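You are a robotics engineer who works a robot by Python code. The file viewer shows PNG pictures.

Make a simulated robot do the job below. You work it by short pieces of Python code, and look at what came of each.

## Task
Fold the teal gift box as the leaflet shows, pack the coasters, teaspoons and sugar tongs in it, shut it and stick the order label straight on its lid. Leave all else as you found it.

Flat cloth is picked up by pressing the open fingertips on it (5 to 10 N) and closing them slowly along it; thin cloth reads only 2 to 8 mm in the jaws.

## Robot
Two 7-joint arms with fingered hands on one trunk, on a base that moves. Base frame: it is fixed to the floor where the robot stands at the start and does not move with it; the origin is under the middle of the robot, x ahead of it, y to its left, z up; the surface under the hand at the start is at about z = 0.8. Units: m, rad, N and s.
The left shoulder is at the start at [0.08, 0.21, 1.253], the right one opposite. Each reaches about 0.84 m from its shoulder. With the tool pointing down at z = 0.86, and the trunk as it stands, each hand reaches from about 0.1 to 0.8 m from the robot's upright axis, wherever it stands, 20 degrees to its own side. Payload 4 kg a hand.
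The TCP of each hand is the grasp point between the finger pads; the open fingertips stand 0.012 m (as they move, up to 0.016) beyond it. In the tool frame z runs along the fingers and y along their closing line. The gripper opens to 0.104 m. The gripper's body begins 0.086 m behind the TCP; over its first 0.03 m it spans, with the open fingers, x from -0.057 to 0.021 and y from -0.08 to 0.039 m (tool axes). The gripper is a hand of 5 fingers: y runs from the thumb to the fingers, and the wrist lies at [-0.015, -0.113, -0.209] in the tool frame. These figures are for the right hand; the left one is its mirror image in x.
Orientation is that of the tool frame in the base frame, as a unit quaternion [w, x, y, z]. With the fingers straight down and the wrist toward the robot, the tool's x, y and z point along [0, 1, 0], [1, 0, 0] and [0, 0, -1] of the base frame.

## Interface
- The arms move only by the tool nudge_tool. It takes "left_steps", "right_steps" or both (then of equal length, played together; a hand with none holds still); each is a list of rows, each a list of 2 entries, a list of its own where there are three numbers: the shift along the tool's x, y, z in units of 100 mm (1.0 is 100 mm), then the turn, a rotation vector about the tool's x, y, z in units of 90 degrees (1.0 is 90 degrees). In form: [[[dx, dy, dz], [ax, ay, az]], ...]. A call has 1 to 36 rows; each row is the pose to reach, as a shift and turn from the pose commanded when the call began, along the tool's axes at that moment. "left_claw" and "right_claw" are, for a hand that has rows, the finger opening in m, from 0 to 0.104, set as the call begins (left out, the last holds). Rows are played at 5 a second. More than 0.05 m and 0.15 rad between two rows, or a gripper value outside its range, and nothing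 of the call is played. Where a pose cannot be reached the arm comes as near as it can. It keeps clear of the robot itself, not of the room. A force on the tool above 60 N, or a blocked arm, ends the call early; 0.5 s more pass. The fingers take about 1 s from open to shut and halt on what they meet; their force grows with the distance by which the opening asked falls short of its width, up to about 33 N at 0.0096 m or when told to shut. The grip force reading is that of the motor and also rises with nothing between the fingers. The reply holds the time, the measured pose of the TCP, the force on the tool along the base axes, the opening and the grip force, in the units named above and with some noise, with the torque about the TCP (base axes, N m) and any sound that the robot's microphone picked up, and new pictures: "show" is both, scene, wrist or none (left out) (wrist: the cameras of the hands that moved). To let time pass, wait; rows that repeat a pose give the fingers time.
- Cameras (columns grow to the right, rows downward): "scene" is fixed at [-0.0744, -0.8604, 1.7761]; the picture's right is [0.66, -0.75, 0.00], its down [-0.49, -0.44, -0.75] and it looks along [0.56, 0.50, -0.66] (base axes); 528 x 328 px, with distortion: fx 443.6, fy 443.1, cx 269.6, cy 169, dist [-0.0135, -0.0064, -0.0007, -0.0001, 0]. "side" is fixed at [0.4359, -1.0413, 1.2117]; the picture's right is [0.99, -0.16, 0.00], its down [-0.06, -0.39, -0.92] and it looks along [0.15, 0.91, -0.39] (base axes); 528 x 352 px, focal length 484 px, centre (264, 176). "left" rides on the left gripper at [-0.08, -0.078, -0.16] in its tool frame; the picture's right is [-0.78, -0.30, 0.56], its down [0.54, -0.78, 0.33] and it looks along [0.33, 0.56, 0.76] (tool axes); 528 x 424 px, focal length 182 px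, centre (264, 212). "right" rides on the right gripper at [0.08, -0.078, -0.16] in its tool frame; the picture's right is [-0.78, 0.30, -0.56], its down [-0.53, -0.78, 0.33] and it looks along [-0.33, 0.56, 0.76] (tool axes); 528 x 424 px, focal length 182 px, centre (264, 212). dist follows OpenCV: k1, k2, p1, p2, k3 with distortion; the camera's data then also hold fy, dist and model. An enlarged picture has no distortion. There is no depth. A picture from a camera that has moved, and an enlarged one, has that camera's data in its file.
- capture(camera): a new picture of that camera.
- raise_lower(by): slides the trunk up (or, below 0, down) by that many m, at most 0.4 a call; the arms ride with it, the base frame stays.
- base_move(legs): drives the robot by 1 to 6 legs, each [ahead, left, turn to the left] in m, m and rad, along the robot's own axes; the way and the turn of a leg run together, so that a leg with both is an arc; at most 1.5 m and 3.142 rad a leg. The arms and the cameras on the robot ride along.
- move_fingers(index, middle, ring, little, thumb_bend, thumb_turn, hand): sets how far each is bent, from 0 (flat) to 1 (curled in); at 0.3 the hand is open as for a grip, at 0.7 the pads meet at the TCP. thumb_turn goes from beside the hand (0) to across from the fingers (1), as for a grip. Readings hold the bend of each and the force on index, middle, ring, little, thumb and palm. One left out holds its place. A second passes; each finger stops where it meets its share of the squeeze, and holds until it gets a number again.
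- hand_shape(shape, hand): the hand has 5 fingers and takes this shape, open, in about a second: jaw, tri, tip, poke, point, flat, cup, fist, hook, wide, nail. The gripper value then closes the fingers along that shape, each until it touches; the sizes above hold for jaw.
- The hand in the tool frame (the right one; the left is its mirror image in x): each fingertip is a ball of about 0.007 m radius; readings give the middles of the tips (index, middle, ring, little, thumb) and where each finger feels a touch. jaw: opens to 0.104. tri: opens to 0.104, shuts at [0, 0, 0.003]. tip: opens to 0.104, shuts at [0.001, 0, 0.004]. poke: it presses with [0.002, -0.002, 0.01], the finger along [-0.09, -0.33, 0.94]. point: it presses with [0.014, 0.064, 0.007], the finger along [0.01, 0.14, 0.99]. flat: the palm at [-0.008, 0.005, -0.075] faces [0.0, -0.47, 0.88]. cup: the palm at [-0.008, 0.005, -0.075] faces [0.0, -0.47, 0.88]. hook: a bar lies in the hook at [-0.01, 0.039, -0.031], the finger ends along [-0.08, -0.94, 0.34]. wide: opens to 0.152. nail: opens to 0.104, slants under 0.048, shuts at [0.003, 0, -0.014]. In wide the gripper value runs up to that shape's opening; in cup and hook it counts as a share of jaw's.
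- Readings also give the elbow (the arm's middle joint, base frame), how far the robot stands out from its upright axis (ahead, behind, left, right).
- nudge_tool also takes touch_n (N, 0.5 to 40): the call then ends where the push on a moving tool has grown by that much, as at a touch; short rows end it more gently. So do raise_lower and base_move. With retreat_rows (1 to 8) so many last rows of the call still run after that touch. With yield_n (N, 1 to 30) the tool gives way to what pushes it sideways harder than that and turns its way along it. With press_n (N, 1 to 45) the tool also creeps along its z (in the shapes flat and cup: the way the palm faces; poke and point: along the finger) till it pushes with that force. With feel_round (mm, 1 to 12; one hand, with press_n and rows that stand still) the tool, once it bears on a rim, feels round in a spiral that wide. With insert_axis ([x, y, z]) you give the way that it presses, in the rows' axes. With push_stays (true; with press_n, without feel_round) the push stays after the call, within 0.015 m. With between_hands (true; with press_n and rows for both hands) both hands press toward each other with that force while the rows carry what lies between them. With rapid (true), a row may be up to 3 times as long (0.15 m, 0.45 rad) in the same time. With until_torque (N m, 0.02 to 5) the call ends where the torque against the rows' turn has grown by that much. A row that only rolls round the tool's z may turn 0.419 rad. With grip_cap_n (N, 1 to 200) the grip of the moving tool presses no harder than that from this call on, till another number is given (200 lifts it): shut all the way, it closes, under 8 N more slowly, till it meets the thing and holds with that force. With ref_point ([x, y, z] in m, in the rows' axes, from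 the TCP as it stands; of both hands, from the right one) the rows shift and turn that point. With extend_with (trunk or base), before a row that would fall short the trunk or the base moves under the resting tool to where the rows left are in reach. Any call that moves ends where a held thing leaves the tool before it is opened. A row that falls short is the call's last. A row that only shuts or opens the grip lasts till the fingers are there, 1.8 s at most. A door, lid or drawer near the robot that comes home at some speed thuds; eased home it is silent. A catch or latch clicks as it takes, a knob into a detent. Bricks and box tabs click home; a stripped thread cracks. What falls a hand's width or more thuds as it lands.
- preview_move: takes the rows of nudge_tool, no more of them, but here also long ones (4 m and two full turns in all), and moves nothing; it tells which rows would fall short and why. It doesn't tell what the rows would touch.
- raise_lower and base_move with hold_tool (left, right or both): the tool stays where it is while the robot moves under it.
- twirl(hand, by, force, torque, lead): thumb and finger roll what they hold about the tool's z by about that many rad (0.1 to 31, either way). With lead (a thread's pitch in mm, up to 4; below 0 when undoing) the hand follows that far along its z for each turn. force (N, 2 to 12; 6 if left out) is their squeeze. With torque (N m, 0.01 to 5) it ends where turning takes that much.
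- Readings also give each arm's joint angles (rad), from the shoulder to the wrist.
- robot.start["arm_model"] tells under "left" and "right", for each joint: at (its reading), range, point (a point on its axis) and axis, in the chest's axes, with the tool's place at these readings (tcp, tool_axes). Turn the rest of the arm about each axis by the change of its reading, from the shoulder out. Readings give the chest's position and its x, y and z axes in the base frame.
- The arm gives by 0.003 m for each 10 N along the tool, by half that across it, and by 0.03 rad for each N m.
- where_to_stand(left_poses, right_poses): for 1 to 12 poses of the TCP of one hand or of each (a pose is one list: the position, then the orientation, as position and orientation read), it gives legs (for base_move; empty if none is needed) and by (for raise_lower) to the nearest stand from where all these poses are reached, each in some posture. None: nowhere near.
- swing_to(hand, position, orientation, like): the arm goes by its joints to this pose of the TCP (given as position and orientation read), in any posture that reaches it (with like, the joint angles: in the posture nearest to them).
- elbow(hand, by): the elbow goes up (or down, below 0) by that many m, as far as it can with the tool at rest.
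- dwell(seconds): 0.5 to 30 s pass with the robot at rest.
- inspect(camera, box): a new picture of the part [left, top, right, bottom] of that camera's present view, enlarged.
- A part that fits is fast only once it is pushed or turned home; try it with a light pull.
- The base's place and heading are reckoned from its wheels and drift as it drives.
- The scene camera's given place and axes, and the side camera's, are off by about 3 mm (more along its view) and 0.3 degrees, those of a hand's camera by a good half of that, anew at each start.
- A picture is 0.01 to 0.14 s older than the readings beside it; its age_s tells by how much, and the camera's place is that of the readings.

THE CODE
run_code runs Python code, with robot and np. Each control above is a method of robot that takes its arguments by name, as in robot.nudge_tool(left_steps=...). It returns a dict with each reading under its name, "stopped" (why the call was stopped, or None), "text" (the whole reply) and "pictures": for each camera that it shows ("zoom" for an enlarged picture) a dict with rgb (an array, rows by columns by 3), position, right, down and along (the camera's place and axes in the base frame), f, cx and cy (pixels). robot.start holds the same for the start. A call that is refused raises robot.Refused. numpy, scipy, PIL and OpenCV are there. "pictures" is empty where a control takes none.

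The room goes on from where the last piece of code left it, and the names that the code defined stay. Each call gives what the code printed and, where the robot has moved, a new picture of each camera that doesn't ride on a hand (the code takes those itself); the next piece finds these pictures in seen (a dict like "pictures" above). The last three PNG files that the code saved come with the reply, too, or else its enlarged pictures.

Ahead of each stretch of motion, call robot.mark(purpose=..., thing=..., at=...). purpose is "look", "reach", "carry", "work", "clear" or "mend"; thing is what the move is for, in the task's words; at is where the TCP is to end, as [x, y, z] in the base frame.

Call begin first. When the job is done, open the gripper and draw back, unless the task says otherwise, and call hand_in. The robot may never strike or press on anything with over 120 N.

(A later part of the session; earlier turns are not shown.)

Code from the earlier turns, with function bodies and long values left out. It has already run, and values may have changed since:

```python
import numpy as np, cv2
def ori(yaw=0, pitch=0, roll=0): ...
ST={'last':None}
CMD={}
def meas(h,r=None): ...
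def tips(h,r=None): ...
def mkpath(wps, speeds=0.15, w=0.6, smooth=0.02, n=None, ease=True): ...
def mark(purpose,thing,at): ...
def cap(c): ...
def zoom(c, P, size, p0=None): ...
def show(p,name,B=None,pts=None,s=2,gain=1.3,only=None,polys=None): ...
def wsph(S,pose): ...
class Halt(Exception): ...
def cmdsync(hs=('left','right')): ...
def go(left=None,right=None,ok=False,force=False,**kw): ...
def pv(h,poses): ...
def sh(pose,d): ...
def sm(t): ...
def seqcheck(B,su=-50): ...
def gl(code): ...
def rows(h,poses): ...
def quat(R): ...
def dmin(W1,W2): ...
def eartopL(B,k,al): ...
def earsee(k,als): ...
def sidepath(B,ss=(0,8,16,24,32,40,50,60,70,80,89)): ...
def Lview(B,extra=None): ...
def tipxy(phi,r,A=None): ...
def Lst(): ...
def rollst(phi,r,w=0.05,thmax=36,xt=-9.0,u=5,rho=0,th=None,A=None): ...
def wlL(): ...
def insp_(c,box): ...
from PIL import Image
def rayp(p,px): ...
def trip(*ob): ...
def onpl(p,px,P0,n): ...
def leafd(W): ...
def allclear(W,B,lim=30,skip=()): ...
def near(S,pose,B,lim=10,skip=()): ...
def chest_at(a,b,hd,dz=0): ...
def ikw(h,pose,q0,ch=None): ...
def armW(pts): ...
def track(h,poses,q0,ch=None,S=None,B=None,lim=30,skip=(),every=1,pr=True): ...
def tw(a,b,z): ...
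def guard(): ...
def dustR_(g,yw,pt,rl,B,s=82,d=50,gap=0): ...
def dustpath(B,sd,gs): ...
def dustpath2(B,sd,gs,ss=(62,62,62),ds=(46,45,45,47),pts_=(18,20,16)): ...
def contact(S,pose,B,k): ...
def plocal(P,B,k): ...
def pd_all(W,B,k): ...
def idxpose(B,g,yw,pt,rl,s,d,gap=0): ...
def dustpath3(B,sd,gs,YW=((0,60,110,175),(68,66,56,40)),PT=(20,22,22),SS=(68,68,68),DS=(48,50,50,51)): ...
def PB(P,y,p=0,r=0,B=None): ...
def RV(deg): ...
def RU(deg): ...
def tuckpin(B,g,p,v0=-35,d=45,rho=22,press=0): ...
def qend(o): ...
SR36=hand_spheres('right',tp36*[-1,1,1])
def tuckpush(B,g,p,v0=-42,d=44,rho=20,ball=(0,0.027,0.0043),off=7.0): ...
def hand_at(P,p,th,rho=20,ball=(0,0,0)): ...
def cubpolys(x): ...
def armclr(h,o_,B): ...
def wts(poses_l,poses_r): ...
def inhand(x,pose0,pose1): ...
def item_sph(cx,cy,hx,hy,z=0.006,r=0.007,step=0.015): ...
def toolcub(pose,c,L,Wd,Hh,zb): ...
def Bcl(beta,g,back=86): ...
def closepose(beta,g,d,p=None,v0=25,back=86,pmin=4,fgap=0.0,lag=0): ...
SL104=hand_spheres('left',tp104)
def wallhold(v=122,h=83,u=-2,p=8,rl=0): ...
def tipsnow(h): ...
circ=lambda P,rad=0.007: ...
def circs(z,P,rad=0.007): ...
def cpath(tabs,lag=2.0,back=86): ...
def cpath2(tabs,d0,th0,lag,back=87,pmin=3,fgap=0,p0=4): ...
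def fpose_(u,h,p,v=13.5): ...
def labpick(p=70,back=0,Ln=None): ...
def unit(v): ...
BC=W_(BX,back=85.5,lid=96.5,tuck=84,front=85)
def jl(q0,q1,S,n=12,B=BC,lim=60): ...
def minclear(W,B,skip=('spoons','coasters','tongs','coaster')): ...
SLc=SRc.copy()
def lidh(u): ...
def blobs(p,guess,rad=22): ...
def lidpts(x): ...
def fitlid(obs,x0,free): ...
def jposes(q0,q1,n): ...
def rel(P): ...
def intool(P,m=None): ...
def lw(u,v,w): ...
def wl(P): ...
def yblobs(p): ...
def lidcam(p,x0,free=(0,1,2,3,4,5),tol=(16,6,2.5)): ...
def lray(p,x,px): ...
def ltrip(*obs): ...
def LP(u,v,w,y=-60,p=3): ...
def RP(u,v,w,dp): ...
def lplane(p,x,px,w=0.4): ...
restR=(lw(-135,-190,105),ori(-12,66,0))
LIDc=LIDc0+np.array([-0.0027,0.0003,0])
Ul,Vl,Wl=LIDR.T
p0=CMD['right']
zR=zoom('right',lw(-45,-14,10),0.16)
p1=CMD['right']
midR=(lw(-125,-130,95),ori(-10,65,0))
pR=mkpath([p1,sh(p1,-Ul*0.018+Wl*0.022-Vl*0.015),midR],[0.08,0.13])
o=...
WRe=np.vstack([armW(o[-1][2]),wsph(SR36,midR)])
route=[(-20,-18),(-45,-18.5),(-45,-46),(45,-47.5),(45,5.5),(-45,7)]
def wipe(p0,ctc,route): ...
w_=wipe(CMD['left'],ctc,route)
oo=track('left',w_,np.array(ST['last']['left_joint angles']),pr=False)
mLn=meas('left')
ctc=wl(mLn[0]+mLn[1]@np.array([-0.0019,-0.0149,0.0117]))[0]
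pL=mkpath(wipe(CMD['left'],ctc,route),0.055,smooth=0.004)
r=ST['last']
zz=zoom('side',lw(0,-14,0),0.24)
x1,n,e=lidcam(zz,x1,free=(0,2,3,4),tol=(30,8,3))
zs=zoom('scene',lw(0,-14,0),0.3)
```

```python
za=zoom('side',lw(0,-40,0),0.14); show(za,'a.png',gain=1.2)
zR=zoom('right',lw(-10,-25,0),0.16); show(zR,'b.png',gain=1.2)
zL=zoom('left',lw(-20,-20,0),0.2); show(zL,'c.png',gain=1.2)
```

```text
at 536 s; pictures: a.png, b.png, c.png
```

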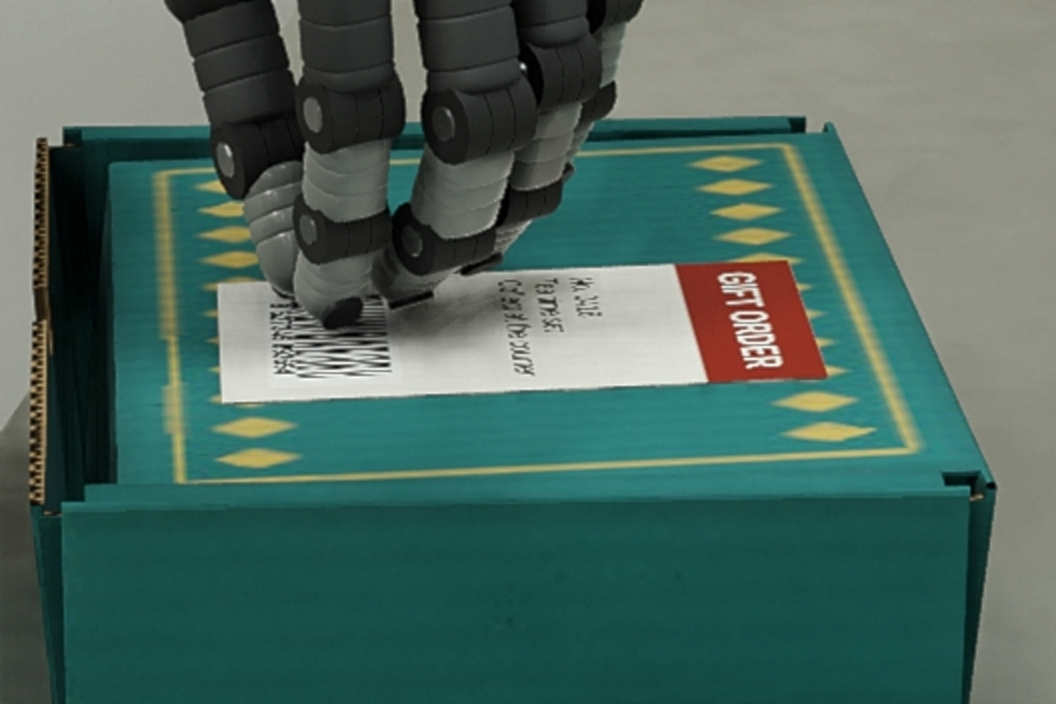

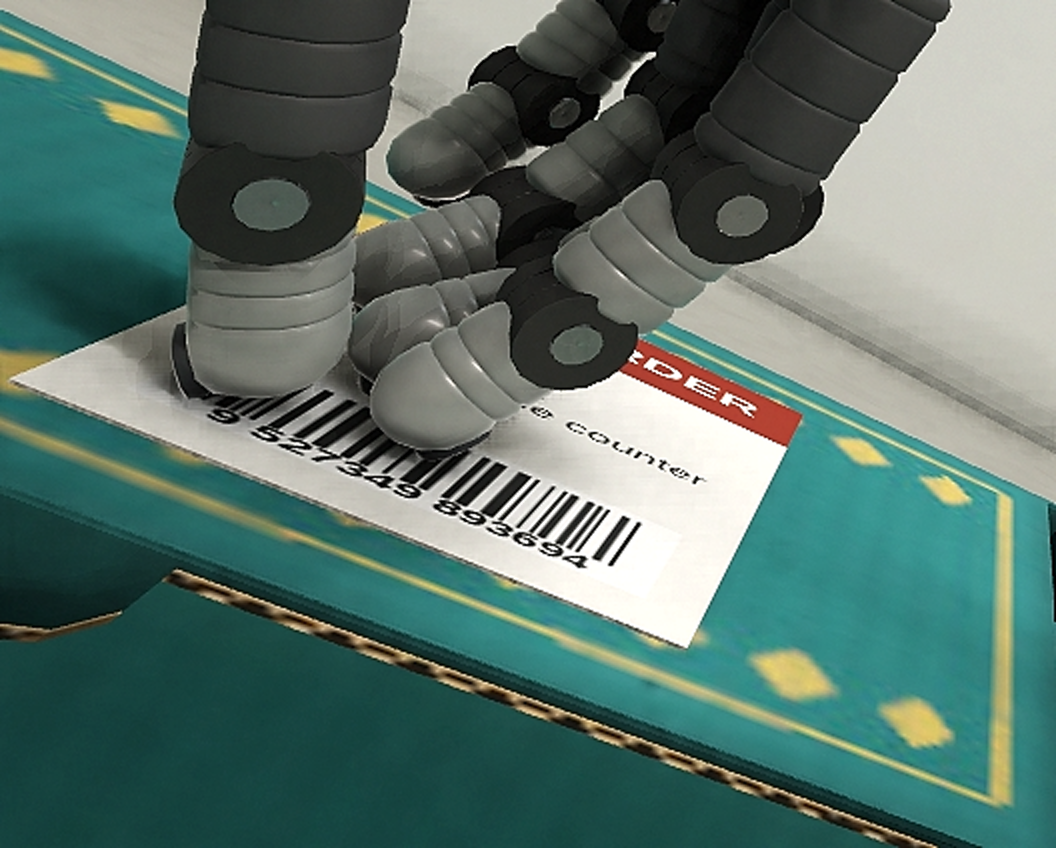

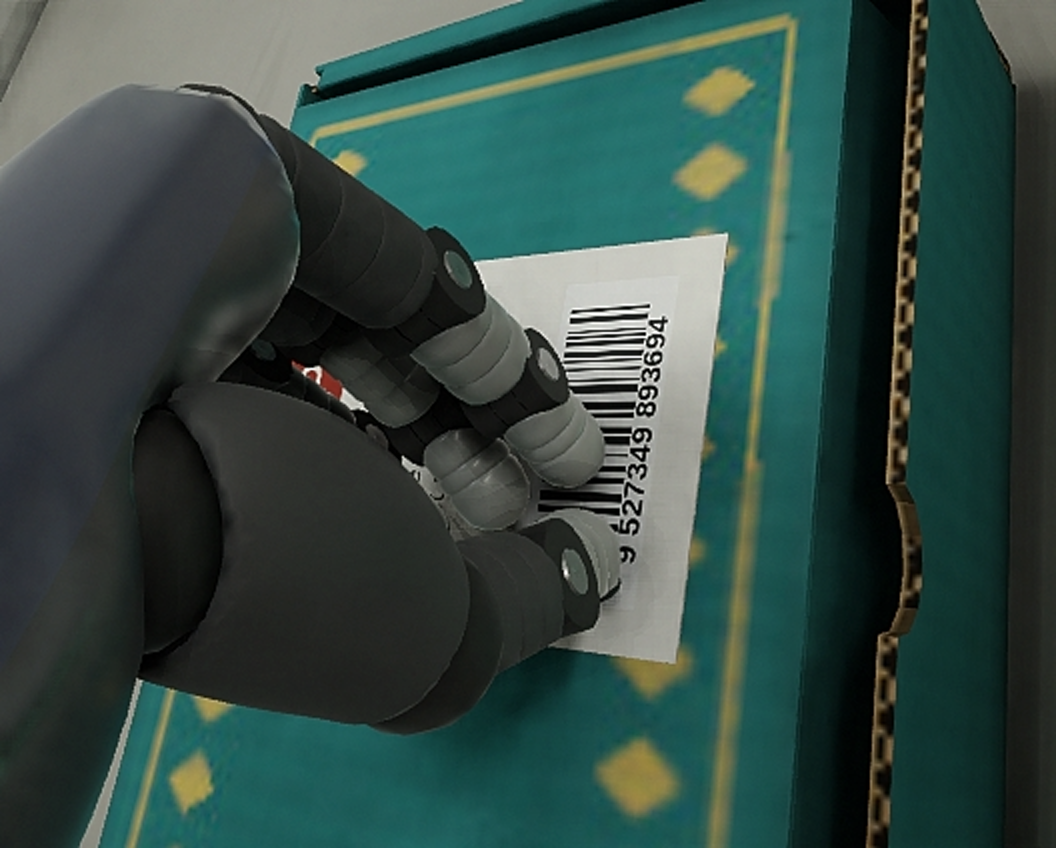

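```python
cmdsync()
p0=CMD['left']; endL=LP(-40,175,165,-55,10); endR=(lw(-165,-215,135),ori(-12,62,0))
pL=mkpath([p0,sh(p0,Wl*0.05),endL],[0.09,0.15])
pR=mkpath([CMD['right'],endR],0.08,n=len(pL))
SR104=SL104.copy(); SR104[:,0]*=-1
o=track('left',pL,np.array(ST['last']['left_joint angles']),S=SL104,B=BC,lim=30,skip=('spoons','tongs','coasters','label'),every=3)
o=track('right',pR,np.array(ST['last']['right_joint angles']),S=SR104,B=BC,lim=40,skip=('spoons','tongs','coasters','label'),every=3)
a_,b_=pv('left',pL),pv('right',pR); print(a_,b_)
assert a_==b_==['every row is in reach']
mark('clear','teal gift box',endL[0])
try:
    r=go(left=pL,right=pR,left_claw=0.104,right_claw=0.104)
except Halt as e:
    print('HALT',e); cmdsync()
zS=zoom('scene',lw(0,0,-25),0.40); zD=zoom('side',lw(0,0,-25),0.32); zL=zoom('left',lw(0,0,0),0.40)
show(zS,'a.png',gain=1.15); show(zD,'b.png',gain=1.15); show(zL,'c.png',gain=1.15)
```

```text
[0.558 0.226 0.882] [ 0.24  0.51 -0.46  1.4   0.69 -1.31 -0.76]  lid:-0(thumb) tuck:2(thumb) front:11(thumb)
[0.556 0.228 0.918] [ 0.25  0.55 -0.45  1.46  0.7  -1.4  -0.7 ]  
[0.544 0.277 0.962] [ 0.35  0.58 -0.39  1.56  0.77 -1.54 -0.73]  
[0.528 0.347 1.005] [ 0.49  0.65 -0.3   1.59  0.88 -1.68 -0.8 ]  
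[0.517 0.397 1.036] [ 0.58  0.72 -0.23  1.57  0.97 -1.77 -0.84]  
[0.516 0.399 1.037] [ 0.59  0.72 -0.23  1.57  0.97 -1.78 -0.84]  
[0.497 0.083 0.965] [-0.05 -0.35 -0.48  1.73  0.83  0.64 -1.01]  
[0.494 0.07  0.971] [-0.06 -0.39 -0.44  1.78  0.82  0.6  -0.99]  
[0.486 0.038 0.984] [-0.09 -0.48 -0.33  1.9   0.79  0.52 -0.96]  
[0.478 0.006 0.998] [-0.11 -0.56 -0.22  2.01  0.78  0.45 -0.91]  
[ 0.475 -0.007  1.003] [-0.13 -0.6  -0.18  2.05  0.78  0.42 -0.89]  
[ 0.475 -0.008  1.003] [-0.13 -0.6  -0.18  2.05  0.78  0.42 -0.89]  
['every row is in reach'] ['every row is in reach']
left rows 14 err mm [ 0.5 -0.7 -0.2] deg [0.1 0.4 0. ]
right rows 14 err mm [ 0.9  0.3 -0.3] deg [-0.2 -0.   0.2]
t 539.7 stopped None
  left p [0.6163 0.2157 1.0367] F [-0.2, -0.4, -0.7] w 0.1034 ff [0.1, 0.2, 0.0, 0.1, 0.0, 0.0] q [ 0.58  0.72 -0.22  1.57  0.96 -1.79 -0.84]
  right p [ 0.4489 -0.1566  1.0031] F [-0.7, 0.3, 1.1] w 0.099 ff [0.0, 0.0, 0.0, 0.0, 0.1, 0.0] q [-0.13 -0.61 -0.17  2.05  0.76  0.42 -0.87]
  > left joints allow a turn about the tool's z of: [2.443, -1.92]
  > right joints allow a turn about the tool's z of: [1.222, -2.269]
at 540 s; pictures: scene, side, a.png, b.png, c.png
```

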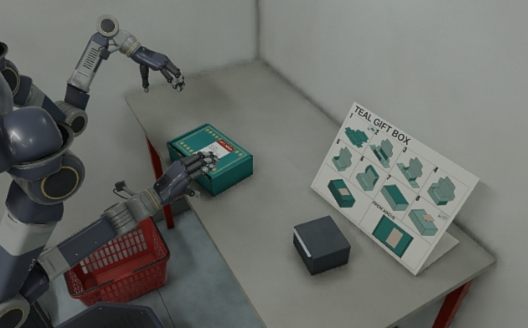

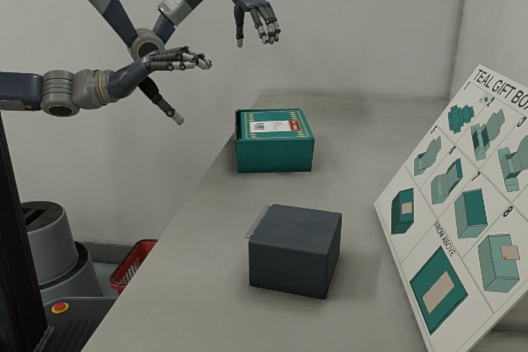

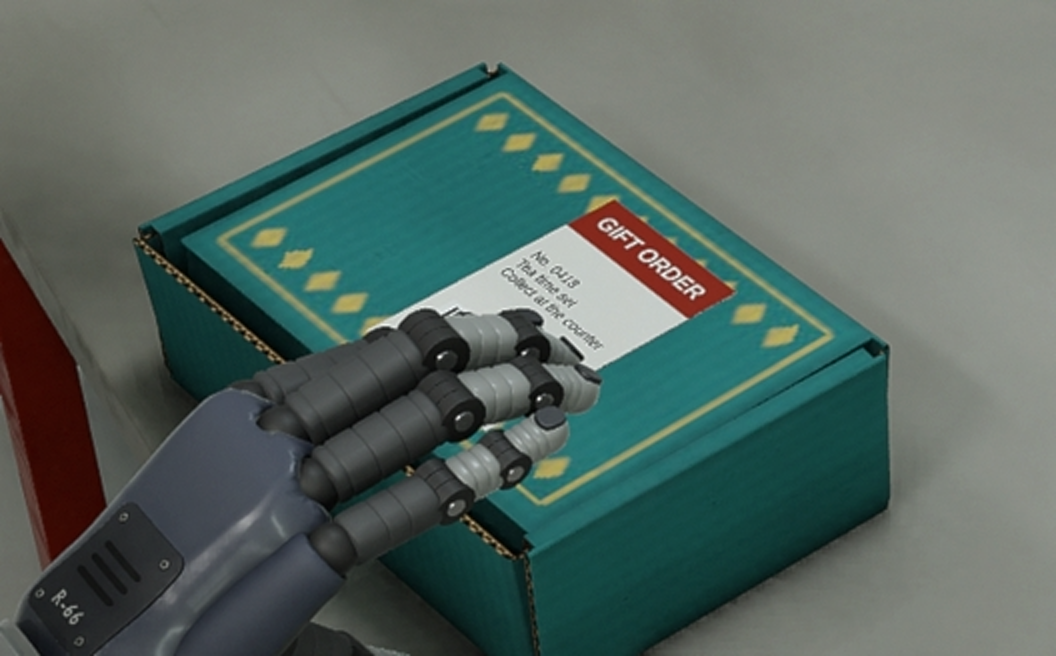

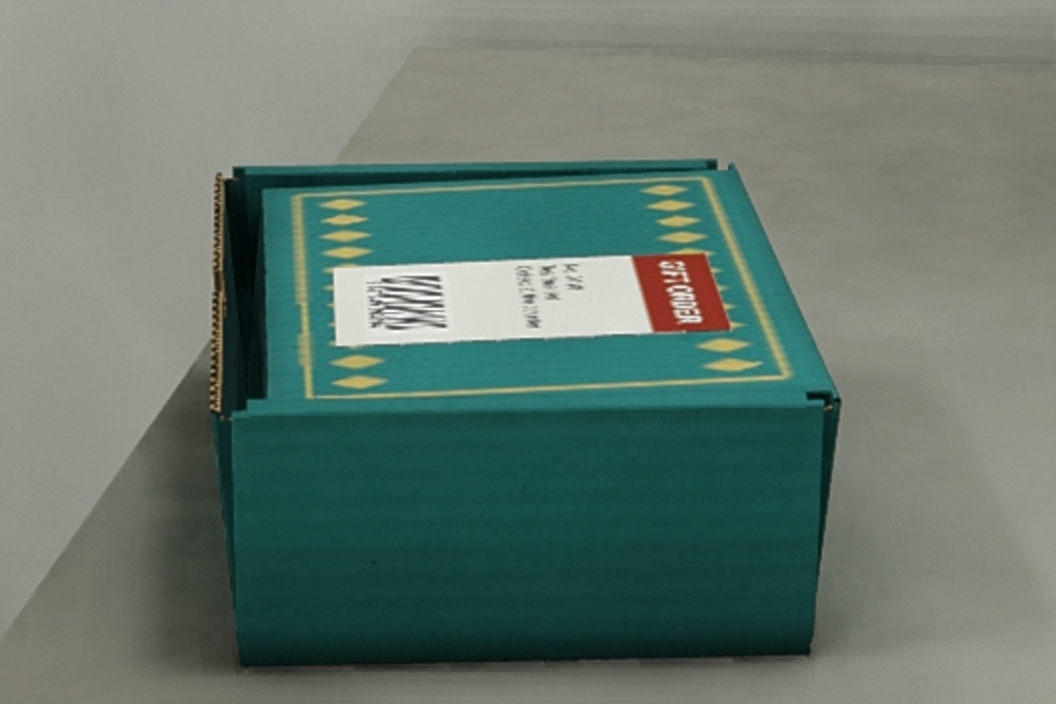

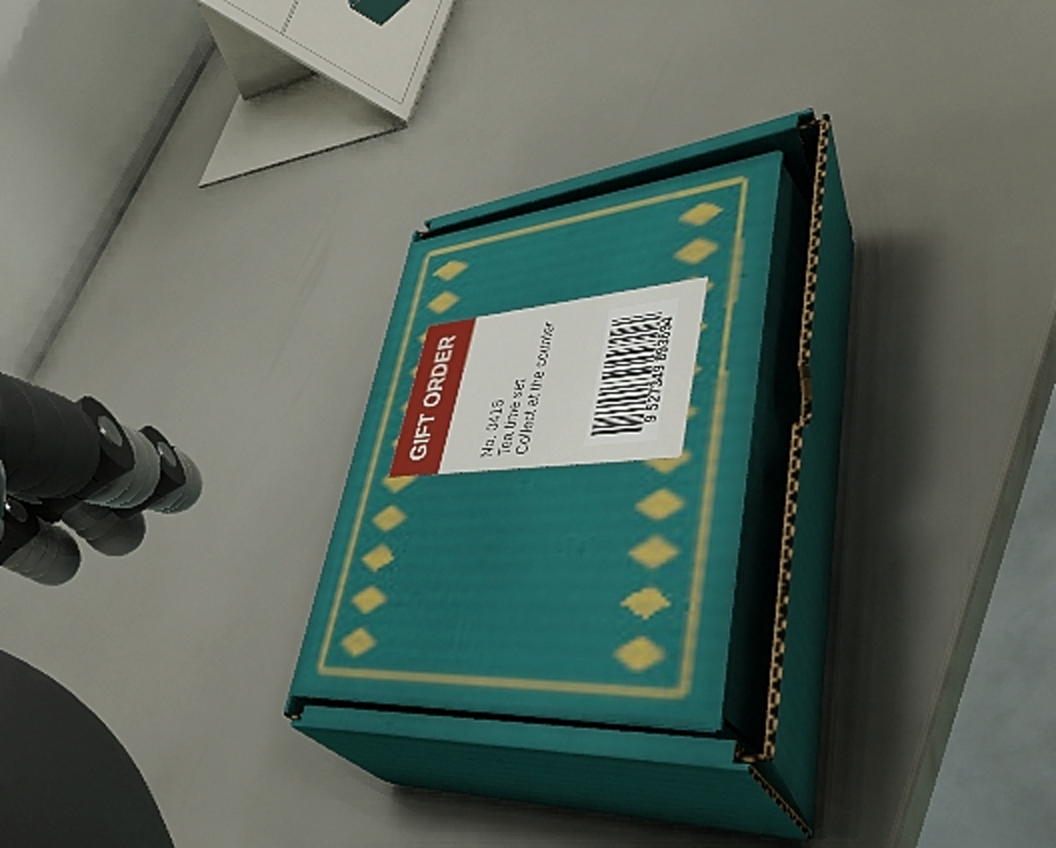

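```python
xL,n,e=lidcam(zL,np.r_[LIDc*1000,-6.55,-1.6,0,52.24,17.92],tol=(14,5,2.5)); print(np.round(xL[:6],2),n,round(e,2))
c={k:lplane(zL,xL,v) for k,v in dict(BL=(388,477),BR=(428,325),FL=(682,457),FR=(708,277)).items()}
print({k:np.round(v[:2],1).tolist() for k,v in c.items()})
ctr=sum(c.values())/4; d=(c['BL']+c['BR']-c['FL']-c['FR'])/2; x=(c['BL']+c['FL']-c['BR']-c['FR'])/2
print('centre',np.round(ctr[:2],1),'angle',round(np.degrees(np.arctan2(d[1],d[0])),2),round(np.degrees(np.arctan2(-x[0],x[1])),2),'size',np.linalg.norm(d).round(1),np.linalg.norm(x).round(1))
ps=cap('scene'); pd=cap('side'); s0=robot.start['pictures']
im=np.vstack([np.hstack([np.asarray(s0['scene']['rgb']),np.asarray(ps['rgb'])]),np.hstack([np.asarray(s0['side']['rgb']),np.asarray(pd['rgb'])])])
Image.fromarray(np.clip(im*1.25,0,255).astype(np.uint8)).save('a.png')
df=np.vstack([np.abs(np.asarray(s0[k]['rgb']).astype(float)-np.asarray(p['rgb']).astype(float)) for k,p in (('scene',ps),('side',pd))])
Image.fromarray(np.clip(df*3,0,255).astype(np.uint8)).save('b.png')
zR=zoom('right',lw(0,0,-25),0.42); show(zR,'c.png',gain=1.1)
```

```text
[640.77  38.28 873.49  -6.58  -1.63  -0.07] 13 0.42
{'BL': [57.0, 16.8], 'BR': [56.3, -59.8], 'FL': [-57.4, 18.3], 'FR': [-58.0, -57.6]}
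centre [ -0.5 -20.6] angle -0.93 -0.51 size 114.4 76.3
at 540 s; pictures: a.png, b.png, c.png
```

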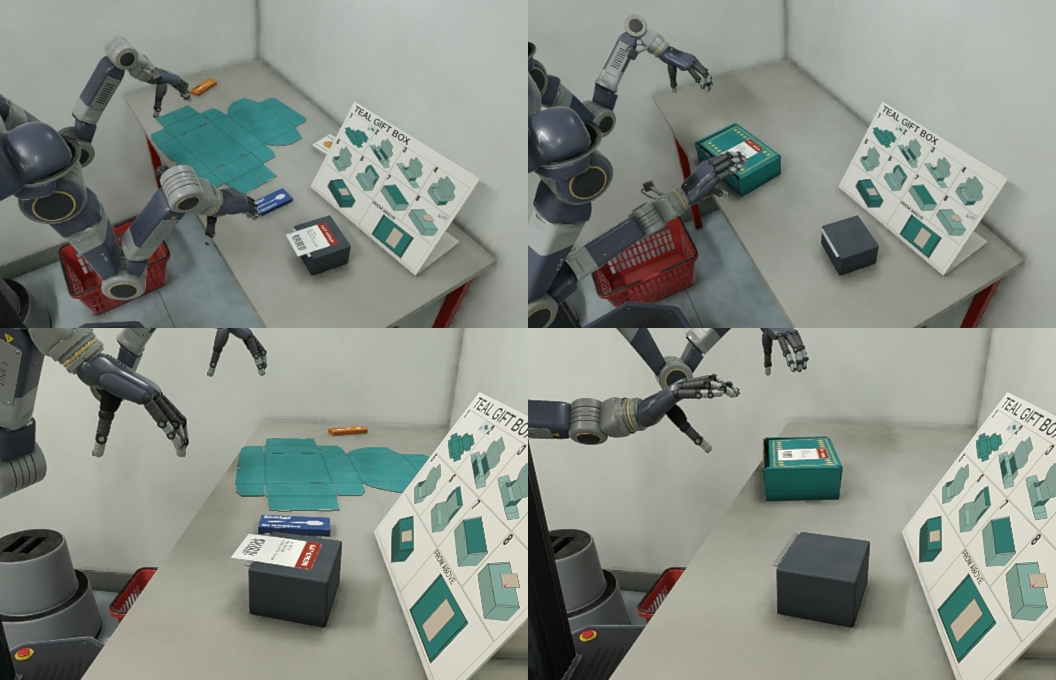

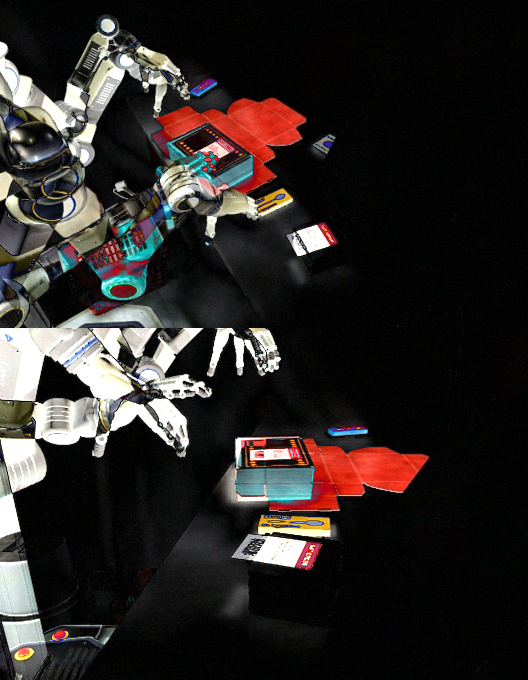

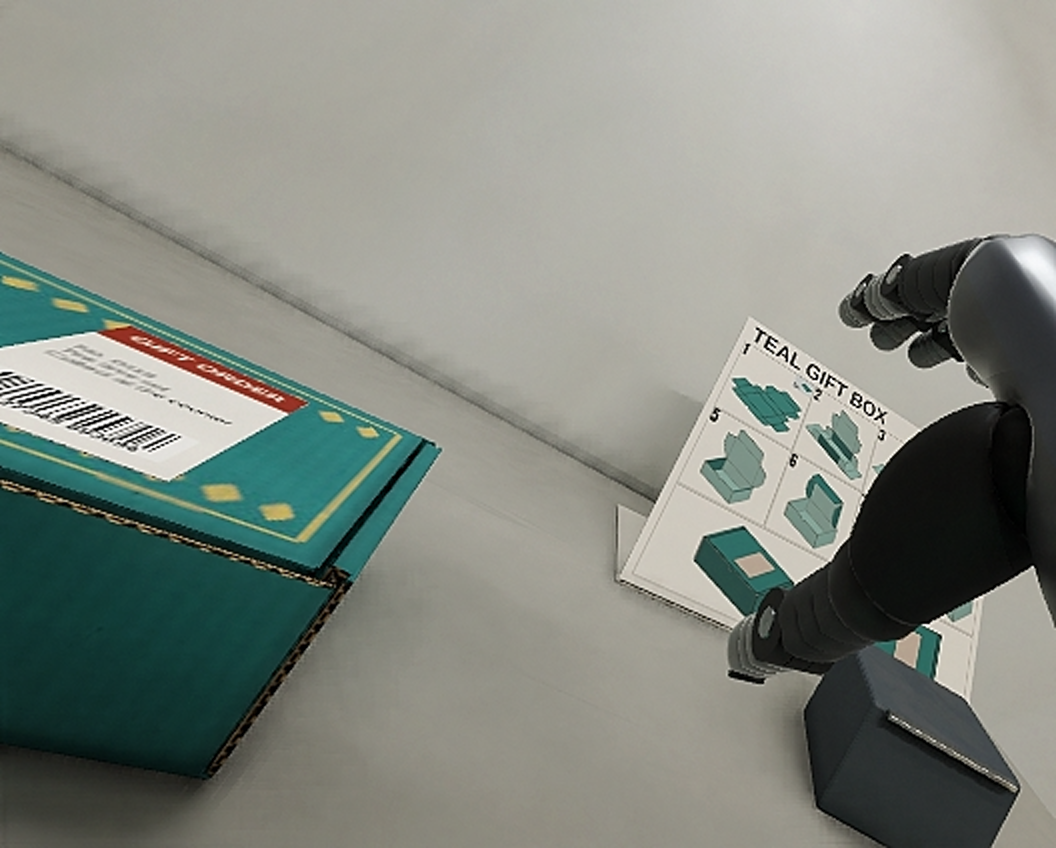

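Request:
hand_in()

```text
Handed in.
```

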